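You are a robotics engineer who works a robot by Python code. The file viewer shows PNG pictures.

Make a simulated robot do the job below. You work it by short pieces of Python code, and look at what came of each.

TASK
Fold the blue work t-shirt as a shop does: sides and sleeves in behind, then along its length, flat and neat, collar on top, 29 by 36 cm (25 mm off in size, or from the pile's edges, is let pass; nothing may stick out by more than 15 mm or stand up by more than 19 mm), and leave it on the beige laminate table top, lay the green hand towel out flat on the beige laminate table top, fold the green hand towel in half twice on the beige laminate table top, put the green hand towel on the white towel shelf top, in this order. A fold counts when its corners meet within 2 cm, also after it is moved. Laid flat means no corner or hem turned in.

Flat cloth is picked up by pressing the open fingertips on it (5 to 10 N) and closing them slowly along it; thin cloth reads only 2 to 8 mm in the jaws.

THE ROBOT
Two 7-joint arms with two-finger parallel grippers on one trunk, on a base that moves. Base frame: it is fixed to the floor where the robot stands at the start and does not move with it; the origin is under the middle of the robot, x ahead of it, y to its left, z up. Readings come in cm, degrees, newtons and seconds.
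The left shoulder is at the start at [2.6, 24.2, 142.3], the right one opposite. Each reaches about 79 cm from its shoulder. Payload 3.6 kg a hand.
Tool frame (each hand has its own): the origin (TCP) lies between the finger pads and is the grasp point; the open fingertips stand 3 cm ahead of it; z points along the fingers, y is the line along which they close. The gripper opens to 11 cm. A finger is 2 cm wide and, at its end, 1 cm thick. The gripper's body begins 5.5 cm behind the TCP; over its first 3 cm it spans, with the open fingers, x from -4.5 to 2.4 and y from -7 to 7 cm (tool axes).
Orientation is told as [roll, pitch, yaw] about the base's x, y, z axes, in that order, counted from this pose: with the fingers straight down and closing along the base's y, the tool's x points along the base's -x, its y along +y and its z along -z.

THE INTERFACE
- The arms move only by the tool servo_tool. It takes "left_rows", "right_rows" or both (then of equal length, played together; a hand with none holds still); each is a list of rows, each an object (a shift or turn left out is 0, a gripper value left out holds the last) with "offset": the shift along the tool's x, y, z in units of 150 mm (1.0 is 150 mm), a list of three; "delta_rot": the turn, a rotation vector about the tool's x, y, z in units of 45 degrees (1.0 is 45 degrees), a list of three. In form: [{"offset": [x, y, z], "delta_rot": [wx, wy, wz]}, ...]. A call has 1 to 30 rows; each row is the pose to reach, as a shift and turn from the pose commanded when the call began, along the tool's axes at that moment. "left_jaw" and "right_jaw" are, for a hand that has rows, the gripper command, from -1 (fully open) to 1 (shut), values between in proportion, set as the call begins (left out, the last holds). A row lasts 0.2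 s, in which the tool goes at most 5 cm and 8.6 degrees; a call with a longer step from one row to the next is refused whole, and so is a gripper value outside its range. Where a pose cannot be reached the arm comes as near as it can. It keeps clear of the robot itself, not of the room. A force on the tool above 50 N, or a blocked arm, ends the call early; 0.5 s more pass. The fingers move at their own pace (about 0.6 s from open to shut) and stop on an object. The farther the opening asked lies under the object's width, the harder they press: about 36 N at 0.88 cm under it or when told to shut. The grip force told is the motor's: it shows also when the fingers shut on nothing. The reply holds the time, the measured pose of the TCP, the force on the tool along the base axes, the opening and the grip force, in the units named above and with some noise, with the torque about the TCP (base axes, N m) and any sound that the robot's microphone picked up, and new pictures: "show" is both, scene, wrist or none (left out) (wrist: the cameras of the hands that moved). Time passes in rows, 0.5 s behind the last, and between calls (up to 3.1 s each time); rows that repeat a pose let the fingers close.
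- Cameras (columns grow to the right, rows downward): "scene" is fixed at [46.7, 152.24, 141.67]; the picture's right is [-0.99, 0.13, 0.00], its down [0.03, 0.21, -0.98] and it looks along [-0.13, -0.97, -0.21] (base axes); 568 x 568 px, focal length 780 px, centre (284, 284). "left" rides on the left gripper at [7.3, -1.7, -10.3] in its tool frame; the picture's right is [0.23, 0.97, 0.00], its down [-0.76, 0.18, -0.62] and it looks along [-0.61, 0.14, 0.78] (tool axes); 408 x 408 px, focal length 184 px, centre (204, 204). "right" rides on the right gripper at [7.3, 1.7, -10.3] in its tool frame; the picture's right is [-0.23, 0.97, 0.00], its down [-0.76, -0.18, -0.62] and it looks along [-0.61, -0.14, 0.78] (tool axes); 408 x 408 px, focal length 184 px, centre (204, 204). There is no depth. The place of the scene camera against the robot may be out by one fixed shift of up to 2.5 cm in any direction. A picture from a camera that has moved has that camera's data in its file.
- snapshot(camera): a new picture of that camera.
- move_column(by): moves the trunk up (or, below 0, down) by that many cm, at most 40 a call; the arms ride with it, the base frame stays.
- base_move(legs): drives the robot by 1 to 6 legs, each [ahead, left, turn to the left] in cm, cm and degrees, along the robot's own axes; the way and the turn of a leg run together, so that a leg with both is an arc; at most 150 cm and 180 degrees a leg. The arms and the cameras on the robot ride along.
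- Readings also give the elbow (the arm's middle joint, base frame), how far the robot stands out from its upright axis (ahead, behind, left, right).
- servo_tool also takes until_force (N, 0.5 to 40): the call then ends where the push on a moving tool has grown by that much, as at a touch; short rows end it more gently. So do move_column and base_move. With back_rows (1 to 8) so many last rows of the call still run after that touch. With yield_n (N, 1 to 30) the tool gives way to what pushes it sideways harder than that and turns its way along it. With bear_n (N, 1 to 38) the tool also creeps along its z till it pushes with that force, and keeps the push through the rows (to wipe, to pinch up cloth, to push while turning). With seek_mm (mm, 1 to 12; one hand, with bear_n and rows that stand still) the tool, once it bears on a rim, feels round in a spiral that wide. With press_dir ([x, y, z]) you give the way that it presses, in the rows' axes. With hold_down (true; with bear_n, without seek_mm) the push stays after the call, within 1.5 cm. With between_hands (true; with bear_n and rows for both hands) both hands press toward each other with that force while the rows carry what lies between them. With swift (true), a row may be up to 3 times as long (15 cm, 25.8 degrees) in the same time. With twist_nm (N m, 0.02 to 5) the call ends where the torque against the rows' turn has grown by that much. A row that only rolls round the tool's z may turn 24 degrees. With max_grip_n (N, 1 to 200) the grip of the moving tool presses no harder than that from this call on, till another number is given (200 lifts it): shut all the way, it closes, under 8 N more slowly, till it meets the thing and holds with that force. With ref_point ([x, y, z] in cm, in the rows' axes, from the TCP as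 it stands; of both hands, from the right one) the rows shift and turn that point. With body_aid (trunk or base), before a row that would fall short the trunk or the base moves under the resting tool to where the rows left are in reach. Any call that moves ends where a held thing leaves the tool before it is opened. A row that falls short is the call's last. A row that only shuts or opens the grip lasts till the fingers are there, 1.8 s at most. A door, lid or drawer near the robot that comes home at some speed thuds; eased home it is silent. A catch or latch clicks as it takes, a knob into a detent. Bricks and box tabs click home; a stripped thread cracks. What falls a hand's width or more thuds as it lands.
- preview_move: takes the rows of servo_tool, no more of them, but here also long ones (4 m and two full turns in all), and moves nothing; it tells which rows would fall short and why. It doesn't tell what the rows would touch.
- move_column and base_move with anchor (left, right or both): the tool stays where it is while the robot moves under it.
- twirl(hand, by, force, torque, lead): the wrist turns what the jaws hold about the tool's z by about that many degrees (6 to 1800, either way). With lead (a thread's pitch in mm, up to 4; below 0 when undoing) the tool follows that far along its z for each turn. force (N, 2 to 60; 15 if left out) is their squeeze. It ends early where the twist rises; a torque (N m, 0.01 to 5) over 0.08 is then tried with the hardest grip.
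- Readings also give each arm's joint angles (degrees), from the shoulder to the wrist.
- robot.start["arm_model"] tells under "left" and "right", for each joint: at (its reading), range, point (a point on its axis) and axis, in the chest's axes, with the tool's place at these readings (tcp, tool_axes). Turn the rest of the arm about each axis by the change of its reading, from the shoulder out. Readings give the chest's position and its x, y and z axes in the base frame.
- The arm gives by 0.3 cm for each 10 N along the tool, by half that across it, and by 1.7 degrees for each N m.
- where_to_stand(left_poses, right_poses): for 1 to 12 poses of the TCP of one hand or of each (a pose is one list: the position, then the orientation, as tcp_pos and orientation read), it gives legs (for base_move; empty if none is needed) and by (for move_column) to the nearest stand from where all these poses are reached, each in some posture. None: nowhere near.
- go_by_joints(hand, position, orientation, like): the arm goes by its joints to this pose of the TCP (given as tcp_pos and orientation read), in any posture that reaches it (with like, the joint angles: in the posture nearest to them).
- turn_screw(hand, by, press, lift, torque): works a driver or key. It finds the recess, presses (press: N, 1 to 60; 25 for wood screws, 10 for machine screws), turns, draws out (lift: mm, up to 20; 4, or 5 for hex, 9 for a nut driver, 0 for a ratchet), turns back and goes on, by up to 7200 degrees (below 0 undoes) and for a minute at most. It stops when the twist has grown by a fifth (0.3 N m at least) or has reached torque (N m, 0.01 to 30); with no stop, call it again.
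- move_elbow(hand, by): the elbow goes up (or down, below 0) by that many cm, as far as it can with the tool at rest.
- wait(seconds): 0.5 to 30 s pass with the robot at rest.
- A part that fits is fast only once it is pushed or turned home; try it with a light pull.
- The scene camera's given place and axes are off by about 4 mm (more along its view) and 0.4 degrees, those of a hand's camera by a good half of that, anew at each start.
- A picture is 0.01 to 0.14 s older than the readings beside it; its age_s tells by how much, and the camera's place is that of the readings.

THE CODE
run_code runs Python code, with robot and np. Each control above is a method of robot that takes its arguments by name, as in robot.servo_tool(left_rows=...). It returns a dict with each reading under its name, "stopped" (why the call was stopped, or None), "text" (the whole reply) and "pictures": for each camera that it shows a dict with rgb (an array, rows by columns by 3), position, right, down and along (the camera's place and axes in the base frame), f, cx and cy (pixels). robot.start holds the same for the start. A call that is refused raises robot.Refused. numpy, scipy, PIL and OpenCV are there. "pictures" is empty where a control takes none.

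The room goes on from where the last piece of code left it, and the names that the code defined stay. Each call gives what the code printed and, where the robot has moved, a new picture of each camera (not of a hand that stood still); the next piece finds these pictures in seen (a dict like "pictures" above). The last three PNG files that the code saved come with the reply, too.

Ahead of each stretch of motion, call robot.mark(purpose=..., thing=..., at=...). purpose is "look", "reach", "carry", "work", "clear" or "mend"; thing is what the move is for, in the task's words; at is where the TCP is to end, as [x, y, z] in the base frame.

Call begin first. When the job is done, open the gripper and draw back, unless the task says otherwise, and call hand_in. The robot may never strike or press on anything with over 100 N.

Request:
begin()

```text
The code runs in /workdir/runs/start0.
t: 0.0
left_tcp_pos: [40.92, -0.55, 144.87]
left_orientation: [0.0, 0.2, -0.2]
left_ft_force: [0.0, 0.0, 0.0]
left_moment: [0.0, 0.0, 0.0]
left_grip_width: 10.99
left_grip_force: 0.1
left_joint angles: [125.5, 7.5, -97.3, 77.7, -95.2, 117.0, -149.9]
left_elbow: [28.69, 25.39, 159.71]
right_tcp_pos: [27.71, -38.29, 141.62]
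right_orientation: [-0.2, 0.2, -0.3]
right_ft_force: [0.0, 0.0, 0.0]
right_moment: [0.0, 0.0, 0.0]
right_grip_width: 10.99
right_grip_force: 0.1
right_joint angles: [14.3, 140.3, -6.1, 122.4, 164.3, -89.2, 43.0]
right_elbow: [-0.01, -44.41, 166.11]
trunk travel left (down, up): [-53.7, 22.6]
robot x, y, heading: [0.09, -0.08, -0.2]
stands out: [47.0, 28.0, 32.0, 52.0]
chest position: [0.67, -0.02, 142.35]
chest axes: [[0.9998, 0.0, -0.018], [0.0, 1.0, 0.0002], [0.018, -0.0002, 0.9998]]
at 0 s; pictures: scene, right, left
```

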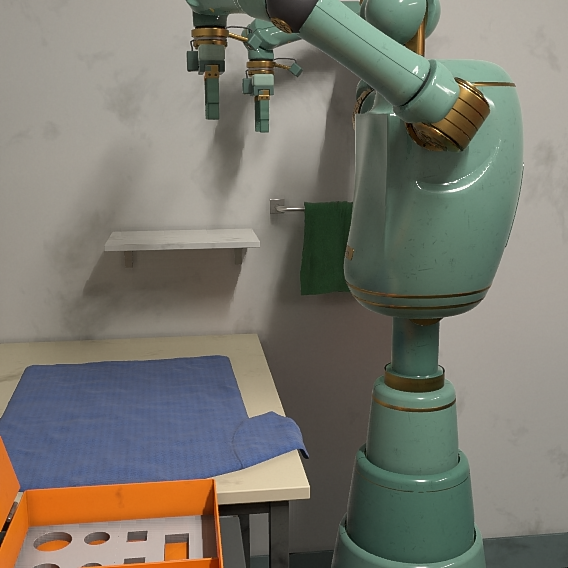

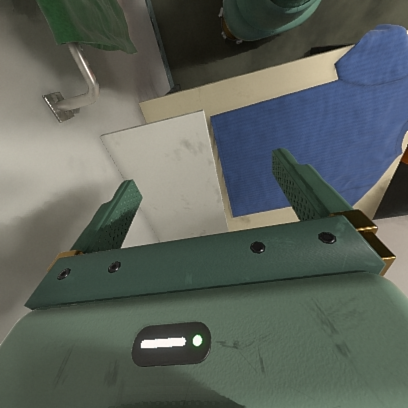

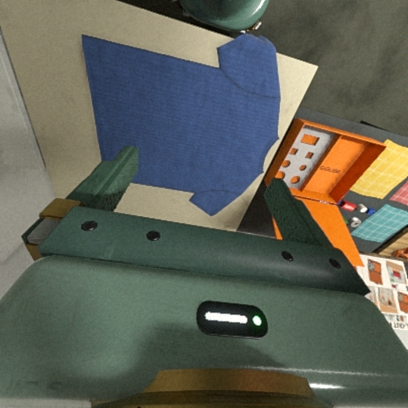

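```python
from PIL import Image
import cv2, json
print(robot.start.keys())
print(robot.start['arm_model'])
for k,p in robot.start['pictures'].items():
    print(k,{a:b for a,b in p.items() if a!='rgb'})
    Image.fromarray(p['rgb']).resize((1224,1224),Image.LANCZOS).save(f's_{k}.png')
print(robot.start['text'])
```

```text
dict_keys(['stopped', 'text', 't', 'left_tcp_pos', 'left_orientation', 'left_ft_force', 'left_moment', 'left_grip_width', 'left_grip_force', 'left_joint angles', 'left_elbow', 'right_tcp_pos', 'right_orientation', 'right_ft_force', 'right_moment', 'right_grip_width', 'right_grip_force', 'right_joint angles', 'right_elbow', 'trunk travel left (down, up)', 'robot x, y, heading', 'stands out', 'chest position', 'chest axes', 'pictures', 'arm_model'])
{'left': {'at': [125.48, 7.48, -97.3, 77.65, -95.17, 116.96, -149.94], 'range': [[-66.0, 170.0], [-23.0, 147.0], [-147.0, 147.0], [2.0, 144.0], [-164.0, 164.0], [-164.0, 164.0], [-172.0, 172.0]], 'point': [[1.96, 17.39, 0.02], [1.96, 24.19, 0.02], [9.51, 25.41, 5.41], [27.66, 25.39, 17.9], [33.05, 17.78, 20.44], [39.85, -0.49, 22.3], [39.94, -0.49, 16.81]], 'axis': [[0.0, -1.0, 0.0002], [-0.5806, 0.0001, 0.8142], [-0.8072, -0.1302, -0.5757], [0.5625, 0.1259, -0.8172], [-0.3473, 0.9329, -0.0954], [0.4294, 0.7478, 0.5063], [-0.0149, 0.0005, 0.9999]], 'slides': [False, False, False, False, False, False, False], 'tcp': [40.14, -0.5, 3.31], 'tool_axes': [[-0.9999, 0.0043, -0.0149], [0.0043, 1.0, -0.0004], [0.0149, -0.0005, -0.9999]]}, 'right': {'at': [14.32, 140.27, -6.13, 122.4, 164.3, -89.21, 43.02], 'range': [[-66.0, 170.0], [-23.0, 147.0], [-147.0, 147.0], [2.0, 144.0], [-164.0, 164.0], [-164.0, 164.0], [-172.0, 172.0]], 'point': [[1.96, -17.34, 0.03], [1.96, -24.15, 0.03], [0.17, -30.13, 7.0], [-1.13, -44.33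, 23.8], [8.5, -43.51, 23.64], [26.71, -38.16, 18.8], [26.8, -38.18, 13.3]], 'axis': [[0.0, -1.0, 0.0002], [-0.9689, 0.0, -0.2476], [-0.1904, -0.6391, 0.7452], [-0.0539, 0.7648, 0.6421], [0.9297, 0.2731, -0.2472], [0.5954, -0.6377, -0.4888], [0.0154, -0.0035, -0.9999]], 'slides': [False, False, False, False, False, False, False], 'tcp': [27.0, -38.23, -0.2], 'tool_axes': [[-0.9999, 0.0047, -0.0154], [0.0048, 1.0, -0.0034], [0.0154, -0.0035, -0.9999]]}}
scene {'position': array([ 46.7 , 152.24, 141.67]), 'right': array([-0.9915,  0.1298,  0.    ]), 'down': array([ 0.027 ,  0.206 , -0.9782]), 'along': array([-0.1269, -0.9699, -0.2078]), 'f': 780.3, 'cx': 284.0, 'cy': 284.0, 'age_s': 0.103}
right {'position': array([ 20.41, -36.53, 151.87]), 'right': array([ 0.2317,  0.9728, -0.0034]), 'down': array([ 0.7628, -0.1795,  0.6213]), 'along': array([ 0.6038, -0.1465, -0.7836]), 'f': 184.4, 'cx': 204.0, 'cy': 204.0, 'age_s': 0.05}
left {'position': array([ 33.73,  -2.24, 155.18]), 'right': array([-0.223 ,  0.9748,  0.0012]), 'down': array([0.7647, 0.1742, 0.6204]), 'along': array([ 0.6046,  0.1393, -0.7842]), 'f': 184.4, 'cx': 204.0, 'cy': 204.0, 'age_s': 0.025}
t: 0.0
left_tcp_pos: [40.92, -0.55, 144.87]
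left_orientation: [0.0, 0.2, -0.2]
left_ft_force: [0.0, 0.0, 0.0]
left_moment: [0.0, 0.0, 0.0]
left_grip_width: 10.99
left_grip_force: 0.1
left_joint angles: [125.5, 7.5, -97.3, 77.7, -95.2, 117.0, -149.9]
left_elbow: [28.69, 25.39, 159.71]
right_tcp_pos: [27.71, -38.29, 141.62]
right_orientation: [-0.2, 0.2, -0.3]
right_ft_force: [0.0, 0.0, 0.0]
right_moment: [0.0, 0.0, 0.0]
right_grip_width: 10.99
right_grip_force: 0.1
right_joint angles: [14.3, 140.3, -6.1, 122.4, 164.3, -89.2, 43.0]
right_elbow: [-0.01, -44.41, 166.11]
trunk travel left (down, up): [-53.7, 22.6]
robot x, y, heading: [0.09, -0.08, -0.2]
stands out: [47.0, 28.0, 32.0, 52.0]
chest position: [0.67, -0.02, 142.35]
chest axes: [[0.9998, 0.0, -0.018], [0.0, 1.0, 0.0002], [0.018, -0.0002, 0.9998]]
at 0 s; pictures: s_scene.png, s_right.png, s_left.png
```

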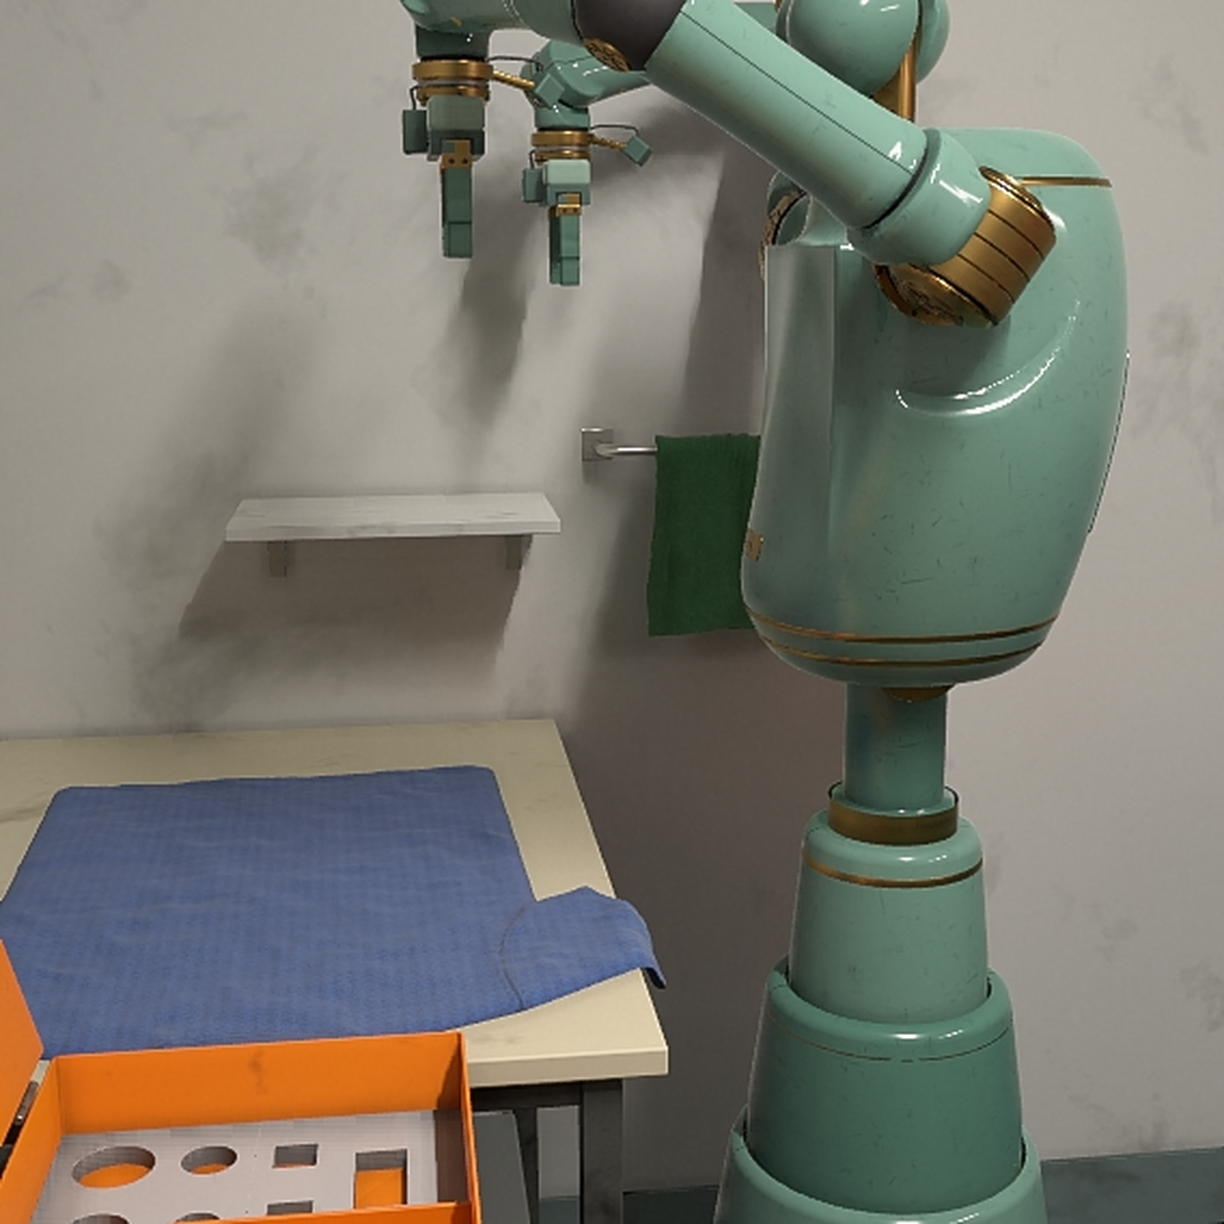

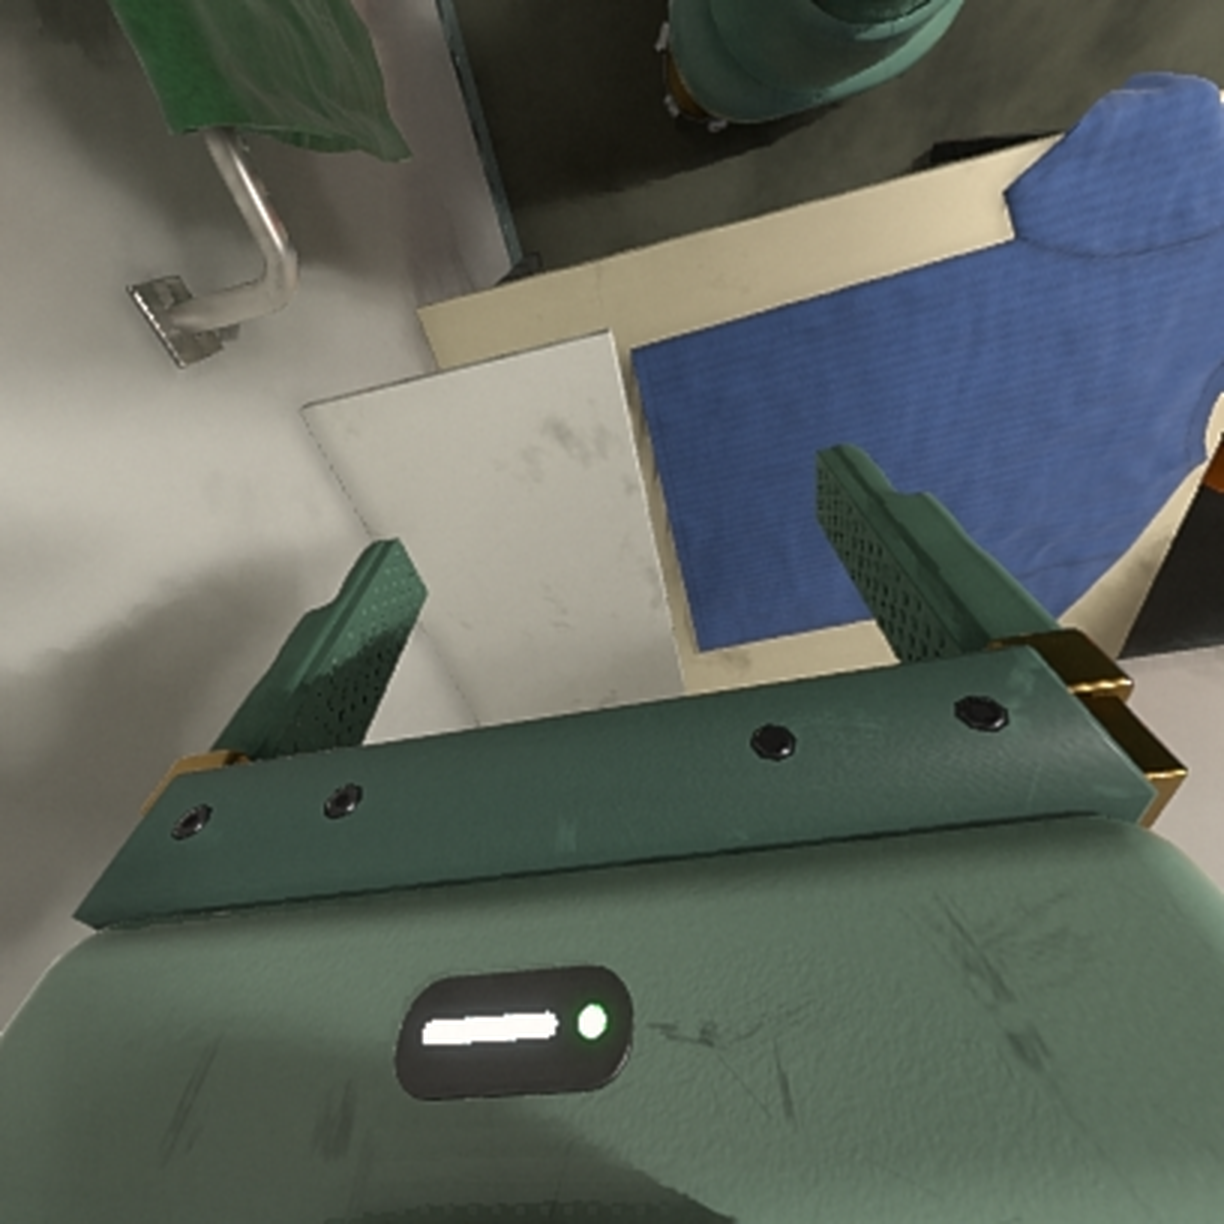

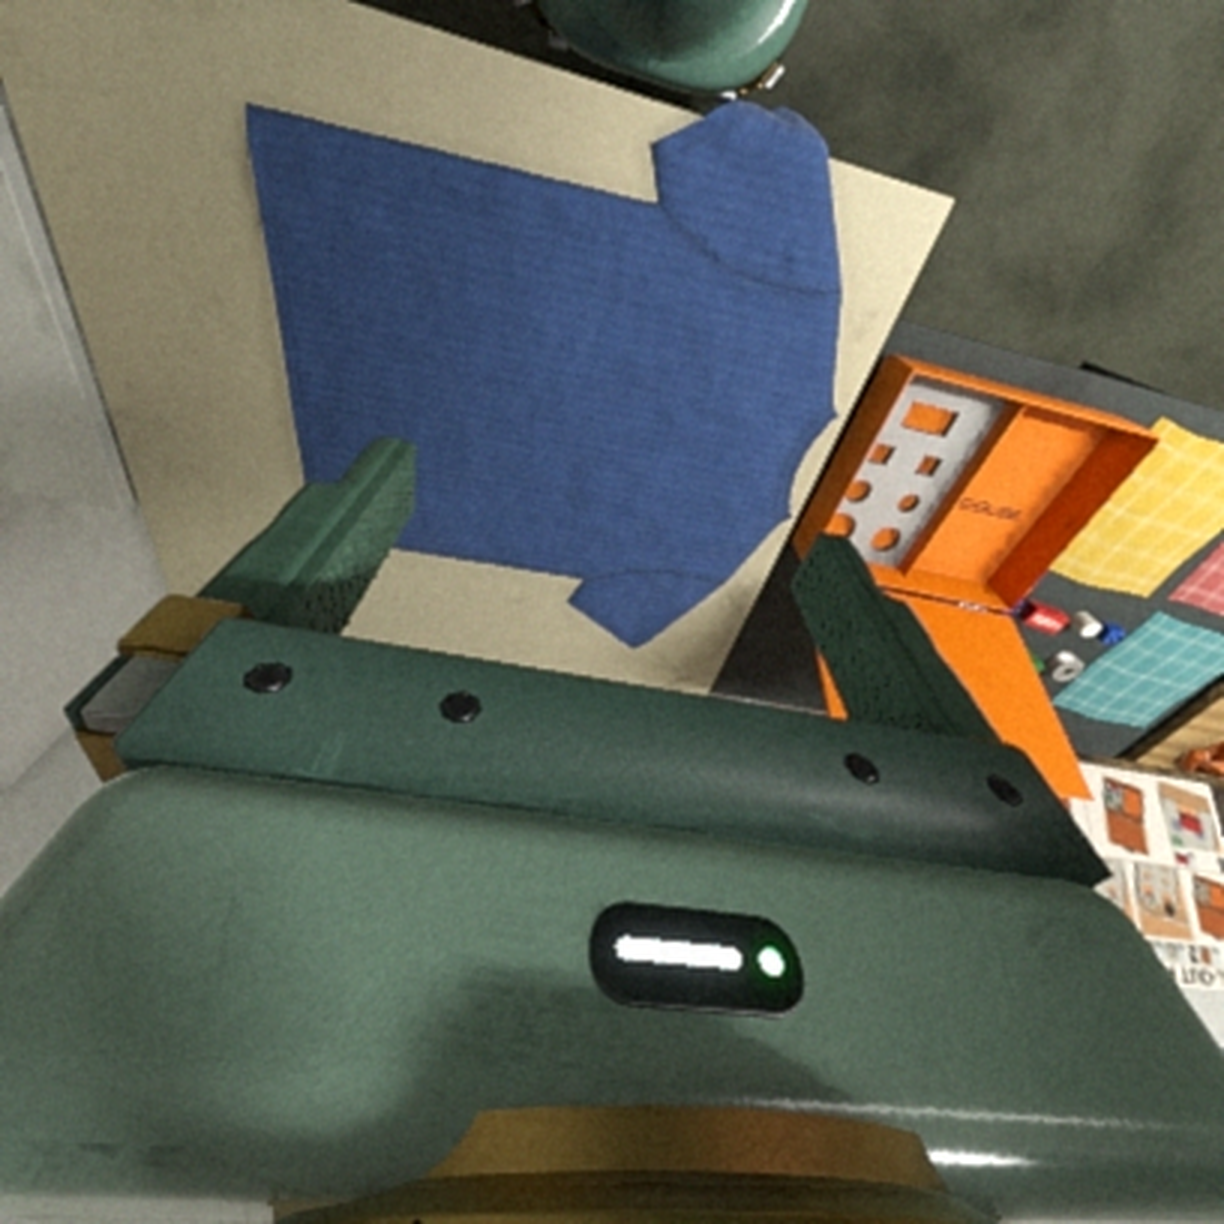

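```python
P0=robot.start['pictures']
def ray(p,u,v):
    d=np.array(p['along'])+np.array(p['right'])*(u-p['cx'])/p['f']+np.array(p['down'])*(v-p['cy'])/p['f']
    return np.array(p['position'],float),d/np.linalg.norm(d)
def tri(*obs):
    A=np.zeros((3,3));b=np.zeros(3);rs=[]
    for p,u,v in obs:
        o,d=ray(p,u,v);M=np.eye(3)-np.outer(d,d);A+=M;b+=M@o;rs.append((o,M))
    x=np.linalg.solve(A,b)
    return x.round(1),[round(float(np.linalg.norm(M@(x-o))),2) for o,M in rs]
def onz(p,u,v,z):
    o,d=ray(p,u,v);return o+d*(z-o[2])/d[2]
def proj(p,X):
    X=np.asarray(X,float)-p['position'];z=X@p['along']
    return np.stack([p['cx']+p['f']*(X@p['right'])/z,p['cy']+p['f']*(X@p['down'])/z],-1)
S=lambda u,v:(P0['scene'],u/2.155,v/2.155)
L=lambda u,v:(P0['left'],u/3,v/3)
R=lambda u,v:(P0['right'],u/3,v/3)
print('table NL',tri(S(667,1047),L(954,199)))
print('table NR',tri(S(553,720),R(418,308)))
print('hem near',tri(S(490,768),L(247,103),R(632,351)),tri(L(247,103),R(632,351)))
print('hem far',tri(S(60,790),R(699,651)))
print('armpit near',tri(S(536,900),L(659,204),R(1014,238)))
print('sleeve near',tri(S(585,887),L(652,146),R(1004,193)))
print('shelf front near',tri(S(560,519),R(611,330)))
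print('shelf back near',tri(S(544,493),R(303,407)))
print('rail plate',tri(S(597,444),R(180,320)))
print('towel top',tri(S(657,437),R(200,130)))
print('towel bot',tri(S(650,636),R(408,158)))
print('box',tri(S(464,1033),L(893,356)))
```

```text
table NL (array([27.3, 33.8, 81.8]), [0.34, 0.34])
table NR (array([ 26.8, -60.8,  81.7]), [0.1, 0.1])
hem near (array([ 36.4, -38.1,  82.5]), [0.12, 0.22, 0.29]) (array([ 36.5, -38.2,  82.1]), [0.24, 0.24])
hem far (array([ 85.3, -37.1,  82.3]), [0.2, 0.2])
armpit near (array([34.9,  3.1, 82.1]), [0.47, 0.2, 0.41])
sleeve near (array([30.4,  1.2, 82.5]), [0.82, 0.28, 0.58])
shelf front near (array([ 28. , -38.6, 112. ]), [0.21, 0.21])
shelf back near (array([ 27.8, -61.1, 111.9]), [0.21, 0.21])
rail plate (array([ 20.9, -61.3, 118. ]), [0.16, 0.16])
towel top (array([ 14.4, -54. , 119.5]), [0.31, 0.31])
towel bot (array([ 15.4, -52.4,  94.6]), [0.27, 0.27])
box (array([42.7, 34.4, 84.3]), [0.15, 0.15])
at 0 s; pictures: none, as the robot has not moved
```

```python
def ortho(p,z=82.0,xr=(15,115),yr=(-65,45),s=10,grid=True):
    # top view: up = +x, left = +y
    H=int((xr[1]-xr[0])*s);W=int((yr[1]-yr[0])*s)
    xs=xr[1]-(np.arange(H)+.5)/s; ys=yr[1]-(np.arange(W)+.5)/s
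    X=np.stack(np.broadcast_arrays(xs[:,None],ys[None,:],z),-1)
    uv=proj(p,X).astype(np.float32)
    dep=(X-p['position'])@p['along']
    uv[dep<=0]=-1
    im=cv2.remap(p['rgb'],uv[...,0]-.5,uv[...,1]-.5,cv2.INTER_CUBIC)
    if grid:
        ov=im.copy()
        for x in range(int(np.ceil(xr[0]/5))*5,int(xr[1])+1,5):
            r=int((xr[1]-x)*s);cv2.line(ov,(0,r),(W,r),(255,255,255) if x%10 else (255,255,0),1)
        for y in range(int(np.ceil(yr[0]/5))*5,int(yr[1])+1,5):
            c=int((yr[1]-y)*s);cv2.line(ov,(c,0),(c,H),(255,255,255) if y%10 else (255,255,0),1)
        im=cv2.addWeighted(ov,.3,im,.7,0)
        for x in range(int(np.ceil(xr[0]/10))*10,int(xr[1])+1,10):
            cv2.putText(im,str(x),(2,int((xr[1]-x)*s)-2),0,.5,(255,0,0),1)
        for y in range(int(np.ceil(yr[0]/10))*10,int(yr[1])+1,10):
            cv2.putText(im,str(y),(int((yr[1]-y)*s)+2,14),0,.5,(255,0,0),1)
    return im
def sv(im,n): Image.fromarray(im).save(n+'.png')
for k in P0: sv(ortho(P0[k],82.1),'o_'+k)
```

```text
at 0 s; pictures: o_scene.png, o_right.png, o_left.png
```

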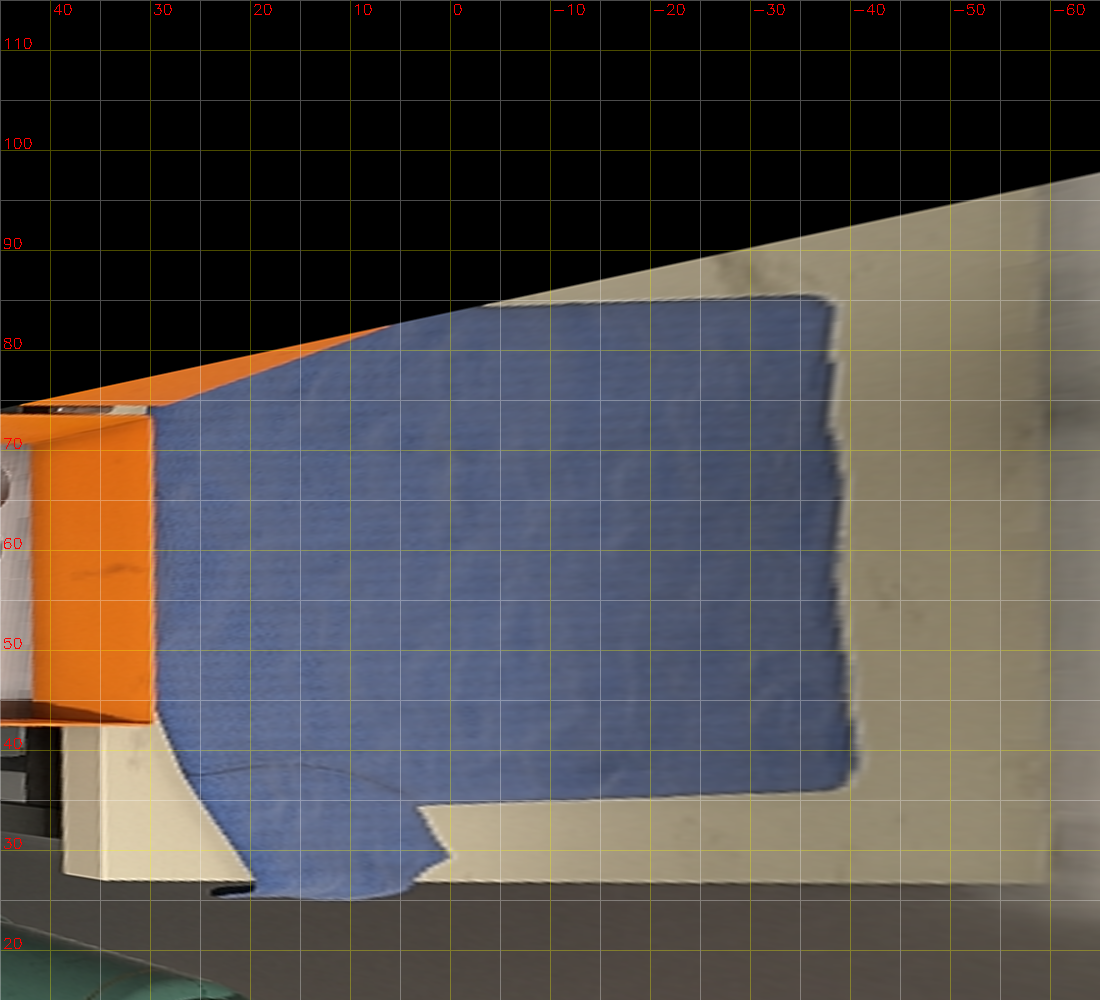

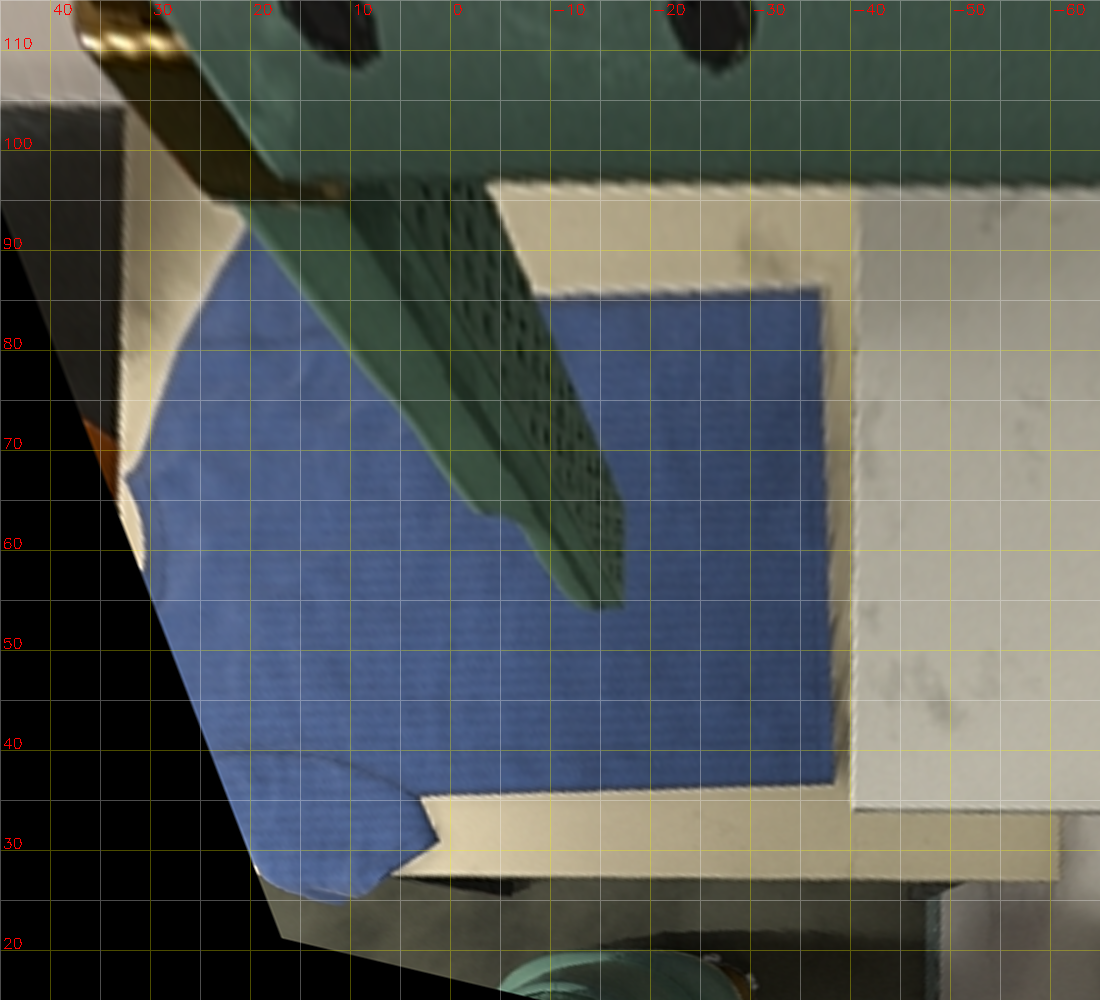

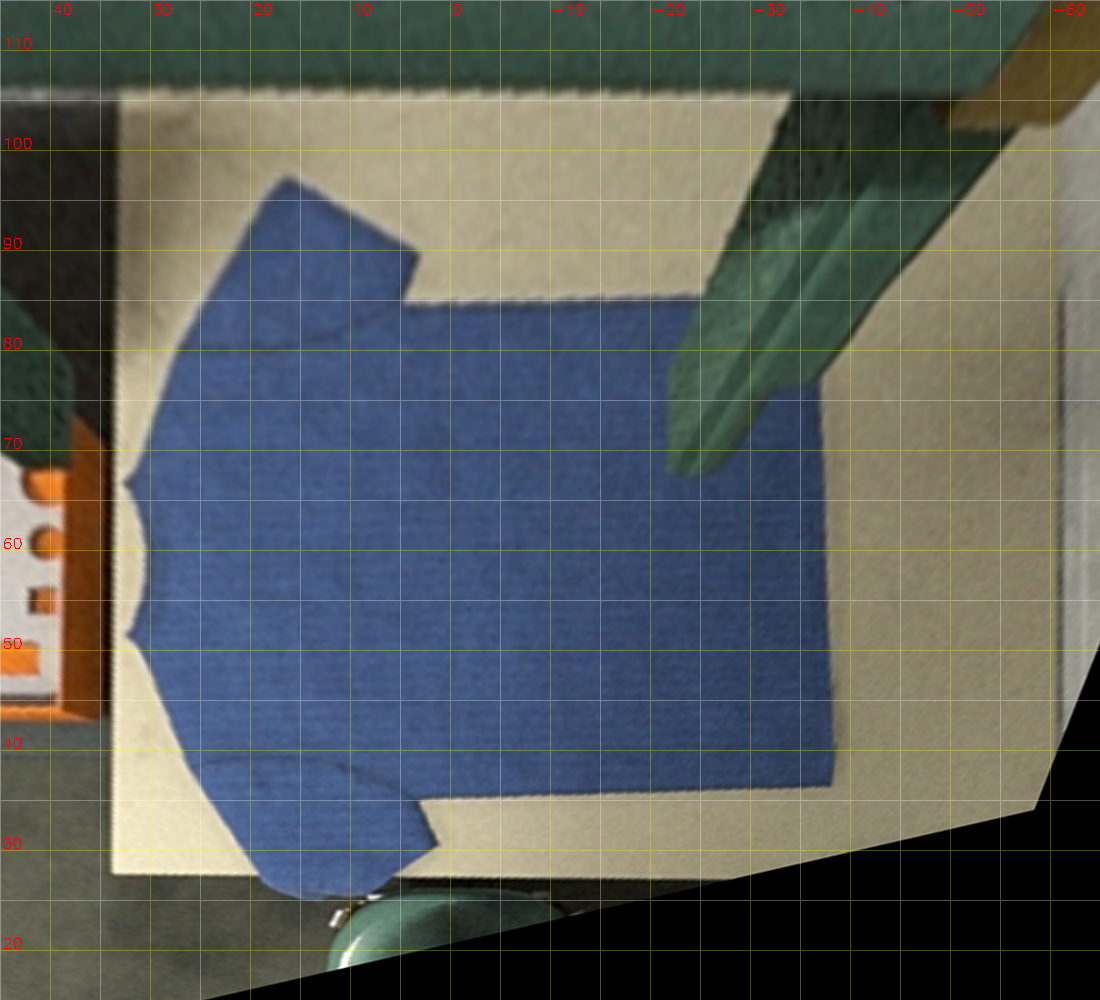

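```python
import time
from scipy.spatial.transform import Rotation as Rot
R0=np.diag([-1.,1,-1])
def ori2R(o): return Rot.from_euler('xyz',o,degrees=True).as_matrix()@R0
def R2ori(Rm): return Rot.from_matrix(Rm@R0.T).as_euler('xyz',degrees=True)
def ws(l=None,r=None):
    kw={}
    if l: kw['left_poses']=l
    if r: kw['right_poses']=r
    o=robot.where_to_stand(**kw); print(o['text']); return o
ws([[31,14,85,0,0,0],[67,14,86,0,0,0]],[[38,-33,85,0,0,0],[57,-33,86,0,0,0]])
ws([[95,16,85,0,0,0]],[[84,-33,85,0,0,0]])
ws([[95,16,85,0,-30,0]],[[84,-33,85,0,-30,0]])
ws([[95,16,85,0,-15,0]],[[84,-33,85,0,-15,0]])
ws([[85,16,85,0,0,0]],[[75,-33,85,0,0,0]])
o=robot.preview_move(left_rows=[{'offset':[0,0,3.5]}]);print(o)
p=P0['scene'];sv(cv2.resize(p['rgb'][380:500,200:330],None,fx=8,fy=8,interpolation=cv2.INTER_CUBIC),'a')
p=P0['right'];sv(cv2.resize(p['rgb'][0:160,0:200],None,fx=6,fy=6,interpolation=cv2.INTER_CUBIC),'b')
```

```text
legs: [[15.0, -7.5, 0.0]]
by: -10.0
legs: None
by: None
legs: None
by: None
legs: None
by: None
legs: None
by: None
{'stopped': None, 'text': 'every row is in reach', 'every row is in reach': '', 'pictures': {}}
at 0 s; pictures: scene, a.png, b.png
```

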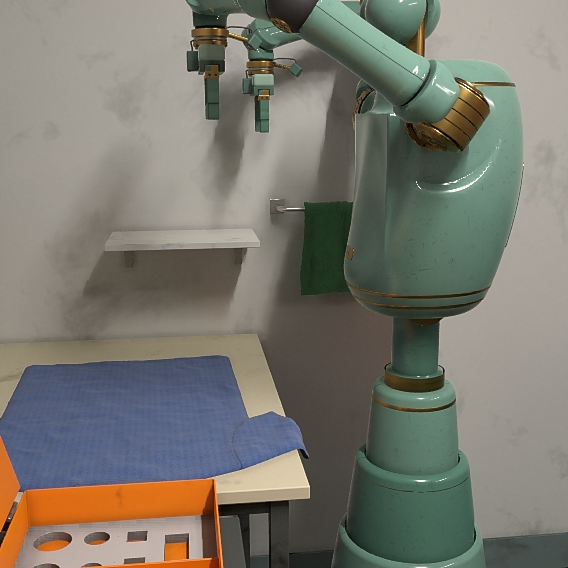

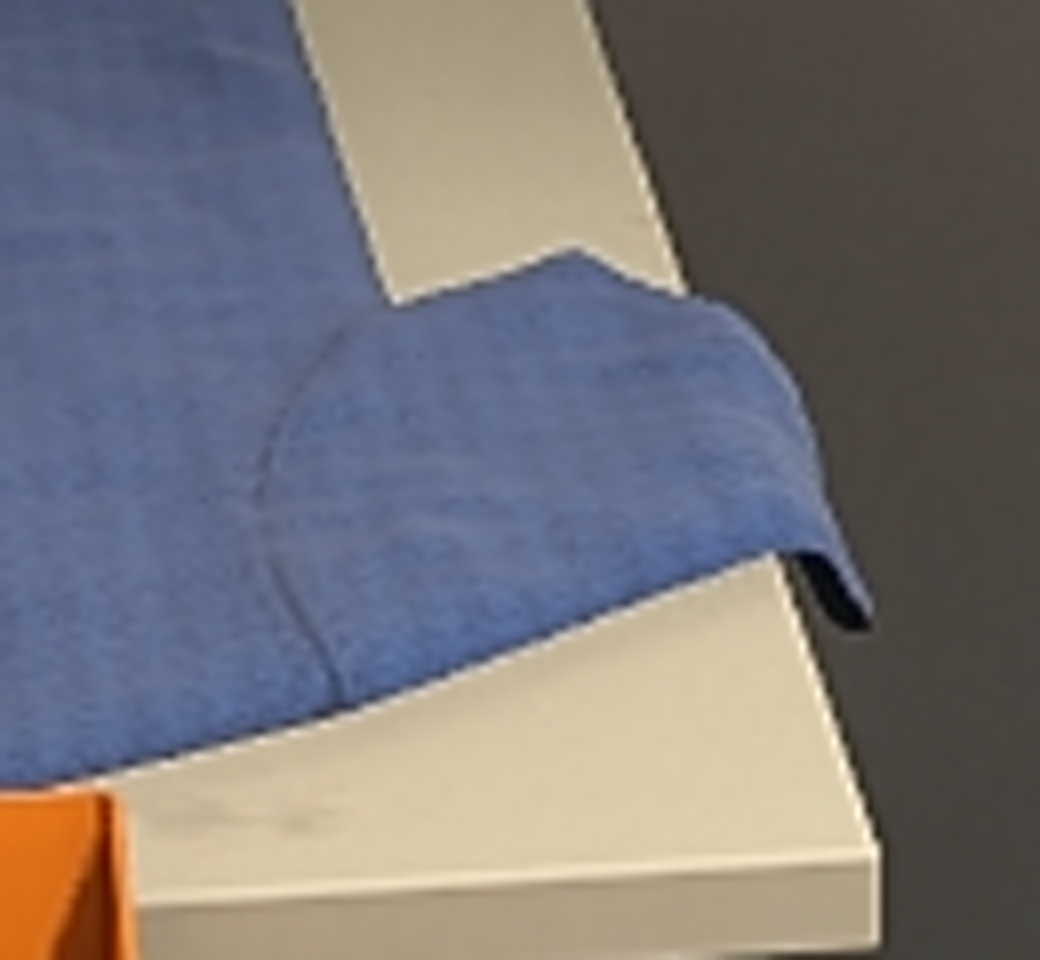

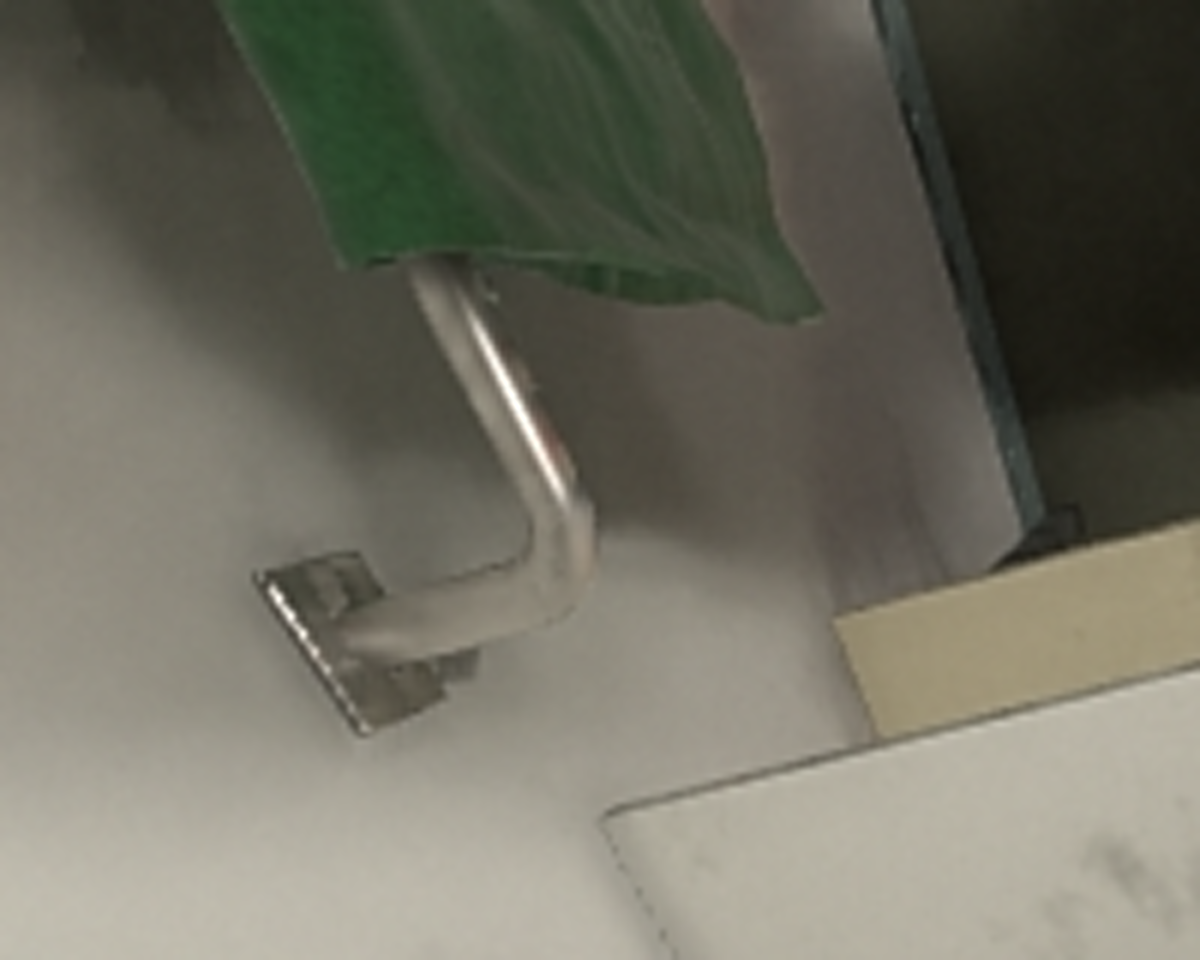

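```python
T0=time.time()
for x in (55,60,65,70,75,80,85,90):
    for pit in (0,-30,-50):
        o=robot.where_to_stand(left_poses=[[x,16,85,0,pit,0]]); print(x,pit,o['legs'],o['by'])
for x,z in ((55,85),(65,85),(75,85),(85,85)):
    o=robot.preview_move(left_rows=[{'offset':[-(x-41)/15,1,(145-z)/15]}]);print(x,o['text'])
```

```text
55 0 [] -30.0
55 -30 [] -20.0
55 -50 [] -20.0
60 0 [] -40.0
60 -30 [] -30.0
60 -50 [] -20.0
65 0 [[15.0, 0.0, 0.0]] -20.0
65 -30 [] -30.0
65 -50 [] -30.0
70 0 [[15.0, 0.0, 0.0], [0.0, 0.0, -15.0]] -20.0
70 -30 [] -40.0
70 -50 [] -40.0
75 0 [[7.5, 0.0, 0.0], [0.0, 0.0, -30.0]] -30.0
75 -30 [] -50.0
75 -50 [] -40.0
80 0 [[15.0, 0.0, 0.0], [0.0, 0.0, -60.0]] -20.0
80 -30 [[15.0, 0.0, 0.0], [0.0, 0.0, -15.0]] -20.0
80 -50 [] -50.0
85 0 [[15.0, 7.5, 0.0], [0.0, 0.0, -60.0]] -20.0
85 -30 [[15.0, 0.0, 0.0], [0.0, 0.0, -30.0]] -20.0
85 -50 [[0.0, 0.0, -30.0]] -40.0
90 0 [[15.0, 7.5, 0.0], [0.0, 0.0, -60.0]] -20.0
90 -30 [[15.0, 0.0, 0.0], [0.0, 0.0, -60.0]] -20.0
90 -50 [[7.5, 0.0, 0.0], [0.0, 0.0, -30.0]] -30.0
55 left hand would fall short: row 1 (row 1: joint 7 at its end (1 is at the shoulder); short by 8.2 cm and 0.0 degrees; the last pose is in reach with the trunk moved by -15.0 cm; with body_aid the robot looks for a place from which the rows are in reach)
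65 left hand would fall short: row 1 (row 1: joint 7 at its end (1 is at the shoulder); short by 21.0 cm and 0.0 degrees; the last pose is in reach with the trunk moved by -35.0 cm; with body_aid the robot looks for a place from which the rows are in reach)
75 left hand would fall short: row 1 (row 1: joint 7 at its end (1 is at the shoulder); short by 33.7 cm and 0.0 degrees; the last pose is in reach with the trunk moved by -45.0 cm; with body_aid the robot looks for a place from which the rows are in reach)
85 left hand would fall short: row 1 (row 1: joint 7 at its end (1 is at the shoulder); short by 45.7 cm and 0.0 degrees; no clear posture reaches the last pose from here; it does with the base 30.0 cm ahead and 0.0 to the left and the trunk moved by -15.0; with body_aid the robot looks for a place from which the rows are in reach)
at 0 s; pictures: scene
```

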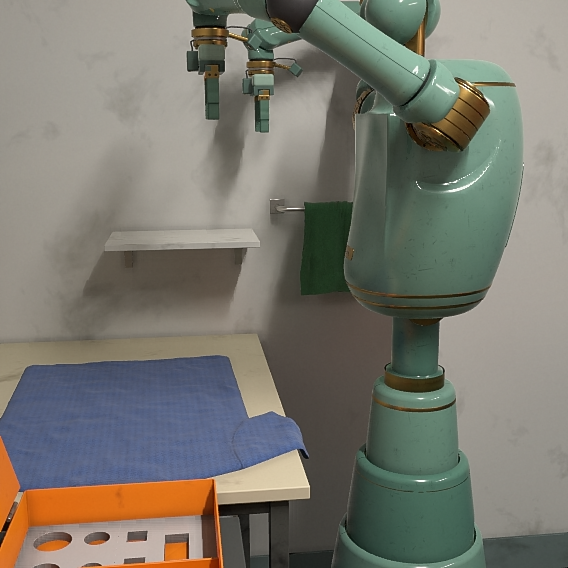

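```python
from scipy.optimize import least_squares
AM=robot.start['arm_model']
ST={k:v for k,v in robot.start.items() if k not in('pictures','arm_model')}
def rv(a,th):
    a=np.asarray(a,float);a=a/np.linalg.norm(a);K=np.array([[0,-a[2],a[1]],[a[2],0,-a[0]],[-a[1],a[0],0]])
    return np.eye(3)+np.sin(th)*K+(1-np.cos(th))*K@K
def fk(h,q):
    m=AM[h];Rm=np.eye(3);t=np.zeros(3);pts=[]
    for i in range(7):
        p=np.array(m['point'][i]);pts.append(Rm@p+t)
        Ri=rv(m['axis'][i],np.radians(q[i]-m['at'][i]))
        t=t+Rm@(p-Ri@p);Rm=Rm@Ri
    return Rm@np.array(m['tcp'])+t,Rm@np.array(m['tool_axes']).T,np.array(pts)
def chest(bx,by,hd,dz):
    Rz=rv([0,0,1],np.radians(hd));return np.array([bx,by,142.35+dz])+Rz@np.array([.6,0,0]),Rz@rv([0,1,0],0.018)
def curchest(): return np.array(ST['chest position']),np.array(ST['chest axes']).T
def elbow_at(h,ch,p,Rm,sw):
    c,Rc=ch;s=c+Rc@np.array(AM[h]['point'][1]);w=p-Rm[:,2]*19
    d=np.linalg.norm(w-s);a,b=31.3,28.95;n=(w-s)/d
    if d>a+b: return None,d
    t=(a*a-b*b+d*d)/(2*d);r=np.sqrt(max(a*a-t*t,0))
    up=np.array([0,0,1.])-n*n[2];up/=np.linalg.norm(up);out=np.cross(up,n)*(1 if h=='left' else -1)
    return s+n*t+r*(np.cos(np.radians(sw))*up+np.sin(np.radians(sw))*out),d
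def ik(h,ch,p,Rm,sw,q0):
    c,Rc=ch;e,d=elbow_at(h,ch,p,Rm,sw)
    if e is None: return None
    rg=np.array(AM[h]['range'])
    def f(q):
        x,Rr,pts=fk(h,q)
        return np.r_[c+Rc@x-p,20*Rot.from_matrix((Rc@Rr).T@Rm).as_rotvec(),.15*(c+Rc@pts[3]-e)]
    s=least_squares(f,np.clip(q0,rg[:,0]+.1,rg[:,1]-.1),bounds=(rg[:,0],rg[:,1]),max_nfev=60)
    return s.x,np.linalg.norm(s.fun[:6]),np.linalg.norm(s.fun[6:])/.15,np.min(np.minimum(s.x-rg[:,0],rg[:,1]-s.x))
def allik(h,ch,p,Rm,sw,n=14):
    rg=np.array(AM[h]['range']);out=[];rs=np.random.RandomState(0)
    for i in range(n):
        r=ik(h,ch,p,Rm,sw,np.array(AM[h]['at']) if i==0 else rs.uniform(rg[:,0],rg[:,1]))
        if r and r[1]<.2 and r[2]<3 and not any(np.abs(r[0]-o[0]).max()<15 for o in out): out.append(r)
    return out
def TR(yaw,rx=0,ry=0):
    # fingers down, yawed, then leaned about base x and y
    return rv([0,1,0],np.radians(ry))@rv([1,0,0],np.radians(rx))@rv([0,0,1],np.radians(yaw))@R0
ch=chest(4,5,0,-27)
np.set_printoptions(precision=1,suppress=True,linewidth=150)
for h,pp,rx in(('left',[[30.7,16,85],[58,16,87]],0),('right',[[39,-33,85],[53,-33,87]],-15)):
    for yaw in(90,-90,0):
        for sw in (20,50):
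            for p in pp:
                print(h,yaw,sw,p,[ (r[0].round(0).tolist(),round(r[3])) for r in allik(h,ch,np.array(p,float),TR(yaw,rx),sw,8)])
print(TR(90,-15),time.time()-T0)
```

```text
left 90 20 [30.7, 16, 85] []
left 90 20 [58, 16, 87] [([107.0, 2.0, -147.0, 64.0, -59.0, 62.0, -70.0], 0)]
left 90 50 [30.7, 16, 85] [([112.0, 16.0, -137.0, 132.0, -117.0, 54.0, 8.0], 10), ([112.0, 16.0, -137.0, 132.0, 92.0, -54.0, -143.0], 10)]
left 90 50 [58, 16, 87] [([101.0, 9.0, -132.0, 64.0, -80.0, 71.0, -66.0], 15), ([101.0, 9.0, -132.0, 64.0, 139.0, -71.0, 153.0], 15)]
left -90 20 [30.7, 16, 85] []
left -90 20 [58, 16, 87] [([107.0, 2.0, -147.0, 64.0, -59.0, 62.0, 110.0], 0), ([107.0, 2.0, -147.0, 64.0, 155.0, -62.0, -37.0], 0)]
left -90 50 [30.7, 16, 85] [([112.0, 16.0, -137.0, 132.0, -117.0, 54.0, -172.0], 0), ([112.0, 16.0, -137.0, 132.0, 92.0, -54.0, 37.0], 10)]
left -90 50 [58, 16, 87] [([101.0, 9.0, -132.0, 64.0, -80.0, 71.0, 114.0], 15), ([101.0, 9.0, -132.0, 64.0, 139.0, -71.0, -27.0], 15)]
left 0 20 [30.7, 16, 85] []
left 0 20 [58, 16, 87] [([107.0, 2.0, -147.0, 64.0, -59.0, 62.0, -160.0], 0)]
left 0 50 [30.7, 16, 85] [([112.0, 16.0, -137.0, 132.0, -117.0, 54.0, -82.0], 10)]
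left 0 50 [58, 16, 87] [([101.0, 9.0, -132.0, 64.0, -80.0, 71.0, -156.0], 15), ([101.0, 9.0, -132.0, 64.0, 139.0, -71.0, 63.0], 15)]
right 90 20 [39, -33, 85] [([-51.0, 147.0, 5.0, 119.0, 99.0, -43.0, -14.0], 0)]
right 90 20 [53, -33, 87] []
right 90 50 [39, -33, 85] [([-57.0, 127.0, 23.0, 119.0, 98.0, -69.0, -10.0], 9)]
right 90 50 [53, -33, 87] [([-66.0, 144.0, 30.0, 85.0, 122.0, -67.0, -35.0], 0), ([110.0, 40.0, -142.0, 85.0, -103.0, 74.0, 108.0], 5), ([110.0, 40.0, -142.0, 85.0, 118.0, -74.0, -31.0], 5)]
right -90 20 [39, -33, 85] [([-51.0, 147.0, 5.0, 119.0, 99.0, -43.0, 166.0], 0), ([-51.0, 147.0, 5.0, 119.0, -103.0, 43.0, -37.0], 0)]
right -90 20 [53, -33, 87] []
right -90 50 [39, -33, 85] [([-57.0, 127.0, 23.0, 119.0, 98.0, -69.0, 170.0], 2), ([-57.0, 127.0, 23.0, 119.0, -121.0, 69.0, -48.0], 9)]
right -90 50 [53, -33, 87] [([-66.0, 144.0, 30.0, 85.0, 122.0, -67.0, 145.0], 0), ([110.0, 40.0, -142.0, 85.0, -103.0, 74.0, -72.0], 5), ([110.0, 40.0, -142.0, 85.0, 118.0, -74.0, 149.0], 5)]
right 0 20 [39, -33, 85] [([-51.0, 147.0, 5.0, 119.0, 99.0, -43.0, 76.0], 0)]
right 0 20 [53, -33, 87] []
right 0 50 [39, -33, 85] [([-58.0, 127.0, 23.0, 119.0, 98.0, -69.0, 80.0], 8)]
right 0 50 [53, -33, 87] [([-66.0, 144.0, 30.0, 85.0, 122.0, -67.0, 55.0], 0), ([110.0, 40.0, -142.0, 85.0, -103.0, 74.0, -162.0], 5), ([110.0, 40.0, -142.0, 85.0, 118.0, -74.0, 59.0], 5)]
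[[-0.  -1.   0. ]
 [-1.   0.  -0.3]
 [ 0.3 -0.  -1. ]] 161.58311915397644
at 0 s; pictures: none, as the robot has not moved
```

```python
print('shelf far',onz(*S(226,531),112),onz(*S(241,498),112),'brackets',onz(*S(514,540),110.2))
OBS={'shelf':([28,-61,110],[64,-38.5,112]),'wall':([-200,-100,0],[200,-61,300]),'rail':([-25,-61,93],[22,-50.5,120]),
     'table':([27,-61,78.5],[106,33.8,81.8]),'box':([42,34,70],[76,70,85]),'lid':([73,34,84],[92,70,114])}
def dbox(P,b):
    lo,hi=np.array(b[0]),np.array(b[1]);return np.linalg.norm(np.maximum(np.maximum(lo-P,P-hi),0),axis=-1)
def body_pts(h,s,e,p,Rm):
    w=p-Rm[:,2]*19;t=np.linspace(0,1,8)[:,None];sg=1 if h=='right' else -1
    P=[s+(e-s)*t,e+(w-e)*t,w+(p-Rm[:,2]*10-w)*t[::3]];r=[np.full(8,6.5),np.linspace(6.5,5.5,8),np.full(3,5.)]
    g=np.array([[-1,-5,-8],[-1,5,-8],[7.8,1.7*sg,-11.3],[-3.5,0,-12.]])
    P.append(p+g@Rm.T);r.append([3,3,2.6,3])
    return np.vstack(P),np.concatenate(r)
def clear(h,s,e,p,Rm,skip=()):
    P,r=body_pts(h,s,e,p,Rm)
    return min((float((dbox(P,b)-r).min()),k) for k,b in OBS.items() if k not in skip)
def evalstand(ch,h,poses,sws=(40,60,80)):
    s=ch[0]+ch[1]@np.array(AM[h]['point'][1]);ds=[];cl={w:(99,'') for w in sws}
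    for p,Rm in poses:
        for w in sws:
            e,d=elbow_at(h,ch,np.array(p,float),Rm,w)
            if e is not None: cl[w]=min(cl[w],clear(h,s,e,np.array(p,float),Rm,('table',)))
        ds.append(d)
    return round(min(ds)),round(max(ds),1),[(round(c[0],1),c[1]) for c in cl.values()]
PL=[([30.7,16,85],TR(90)),([45,16,97],TR(90)),([58,16,87],TR(90)),([65,16,86],TR(90,0,-10))]
for rx in(-15,-25):
  PR=[([39,-34,85],TR(90,rx)),([46,-34,91],TR(90,rx)),([53,-34,87],TR(90,rx)),([59,-34,86],TR(90,rx))]
  for st in[(5,5,0,-27),(5,12,0,-27),(8,12,0,-22),(8,12,-15,-22),(10,6,0,-18),(10,6,-15,-18),(10,12,-15,-18),(8,16,-20,-25)]:
    ch=chest(*st);print(rx,st,evalstand(ch,'left',PL)[:2],evalstand(ch,'right',PR))
```

```text
shelf far [ 65.1 -34.2 112. ] [ 65.6 -60.1 112. ] brackets [ 33.4 -34.8 110.2]
-15 (5, 5, 0, -27) (29, np.float64(56.7)) (35, np.float64(53.5), [(-1.7, 'shelf'), (-5.1, 'shelf'), (-6.3, 'shelf')])
-15 (5, 12, 0, -27) (33, np.float64(58.8)) (38, np.float64(55.3), [(-0.0, 'shelf'), (-3.3, 'shelf'), (-4.1, 'shelf')])
-15 (8, 12, 0, -22) (33, np.float64(57.2)) (37, np.float64(53.7), [(-0.4, 'shelf'), (-3.3, 'shelf'), (-3.8, 'shelf')])
-15 (8, 12, -15, -22) (28, np.float64(51.1)) (42, np.float64(59.6), [(0.4, 'shelf'), (-2.4, 'shelf'), (-2.2, 'shelf')])
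-15 (10, 6, 0, -18) (31, np.float64(54.8)) (35, np.float64(51.7), [(-2.0, 'shelf'), (-3.9, 'shelf'), (-6.1, 'shelf')])
-15 (10, 6, -15, -18) (27, np.float64(48.9)) (40, np.float64(57.5), [(-1.1, 'shelf'), (-3.7, 'shelf'), (-5.6, 'shelf')])
-15 (10, 12, -15, -18) (30, np.float64(50.8)) (43, np.float64(59.0), [(0.3, 'shelf'), (-2.2, 'shelf'), (-2.5, 'shelf')])
-15 (8, 16, -20, -25) (28, np.float64(49.9)) (45, np.float64(62.2), [(2.0, 'shelf'), (0.0, 'shelf'), (0.1, 'shelf')])
-25 (5, 5, 0, -27) (29, np.float64(56.7)) (35, np.float64(53.3), [(-0.3, 'shelf'), (-4.3, 'shelf'), (-6.4, 'shelf')])
-25 (5, 12, 0, -27) (33, np.float64(58.8)) (37, np.float64(54.6), [(1.3, 'shelf'), (-2.3, 'shelf'), (-4.1, 'shelf')])
-25 (8, 12, 0, -22) (33, np.float64(57.2)) (36, np.float64(53.2), [(1.0, 'shelf'), (-2.3, 'shelf'), (-3.4, 'shelf')])
-25 (8, 12, -15, -22) (28, np.float64(51.1)) (42, np.float64(59.1), [(2.0, 'shelf'), (-1.1, 'shelf'), (-1.5, 'shelf')])
-25 (10, 6, 0, -18) (31, np.float64(54.8)) (35, np.float64(51.6), [(-0.3, 'shelf'), (-3.9, 'shelf'), (-5.8, 'shelf')])
-25 (10, 6, -15, -18) (27, np.float64(48.9)) (40, np.float64(57.4), [(0.7, 'shelf'), (-2.8, 'shelf'), (-4.3, 'shelf')])
-25 (10, 12, -15, -18) (30, np.float64(50.8)) (42, np.float64(58.5), [(2.0, 'shelf'), (-0.9, 'shelf'), (-1.3, 'shelf')])
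-25 (8, 16, -20, -25) (28, np.float64(49.9)) (44, np.float64(61.4), [(3.3, 'shelf'), (1.4, 'shelf'), (1.0, 'shelf')])
at 0 s; pictures: none, as the robot has not moved
```

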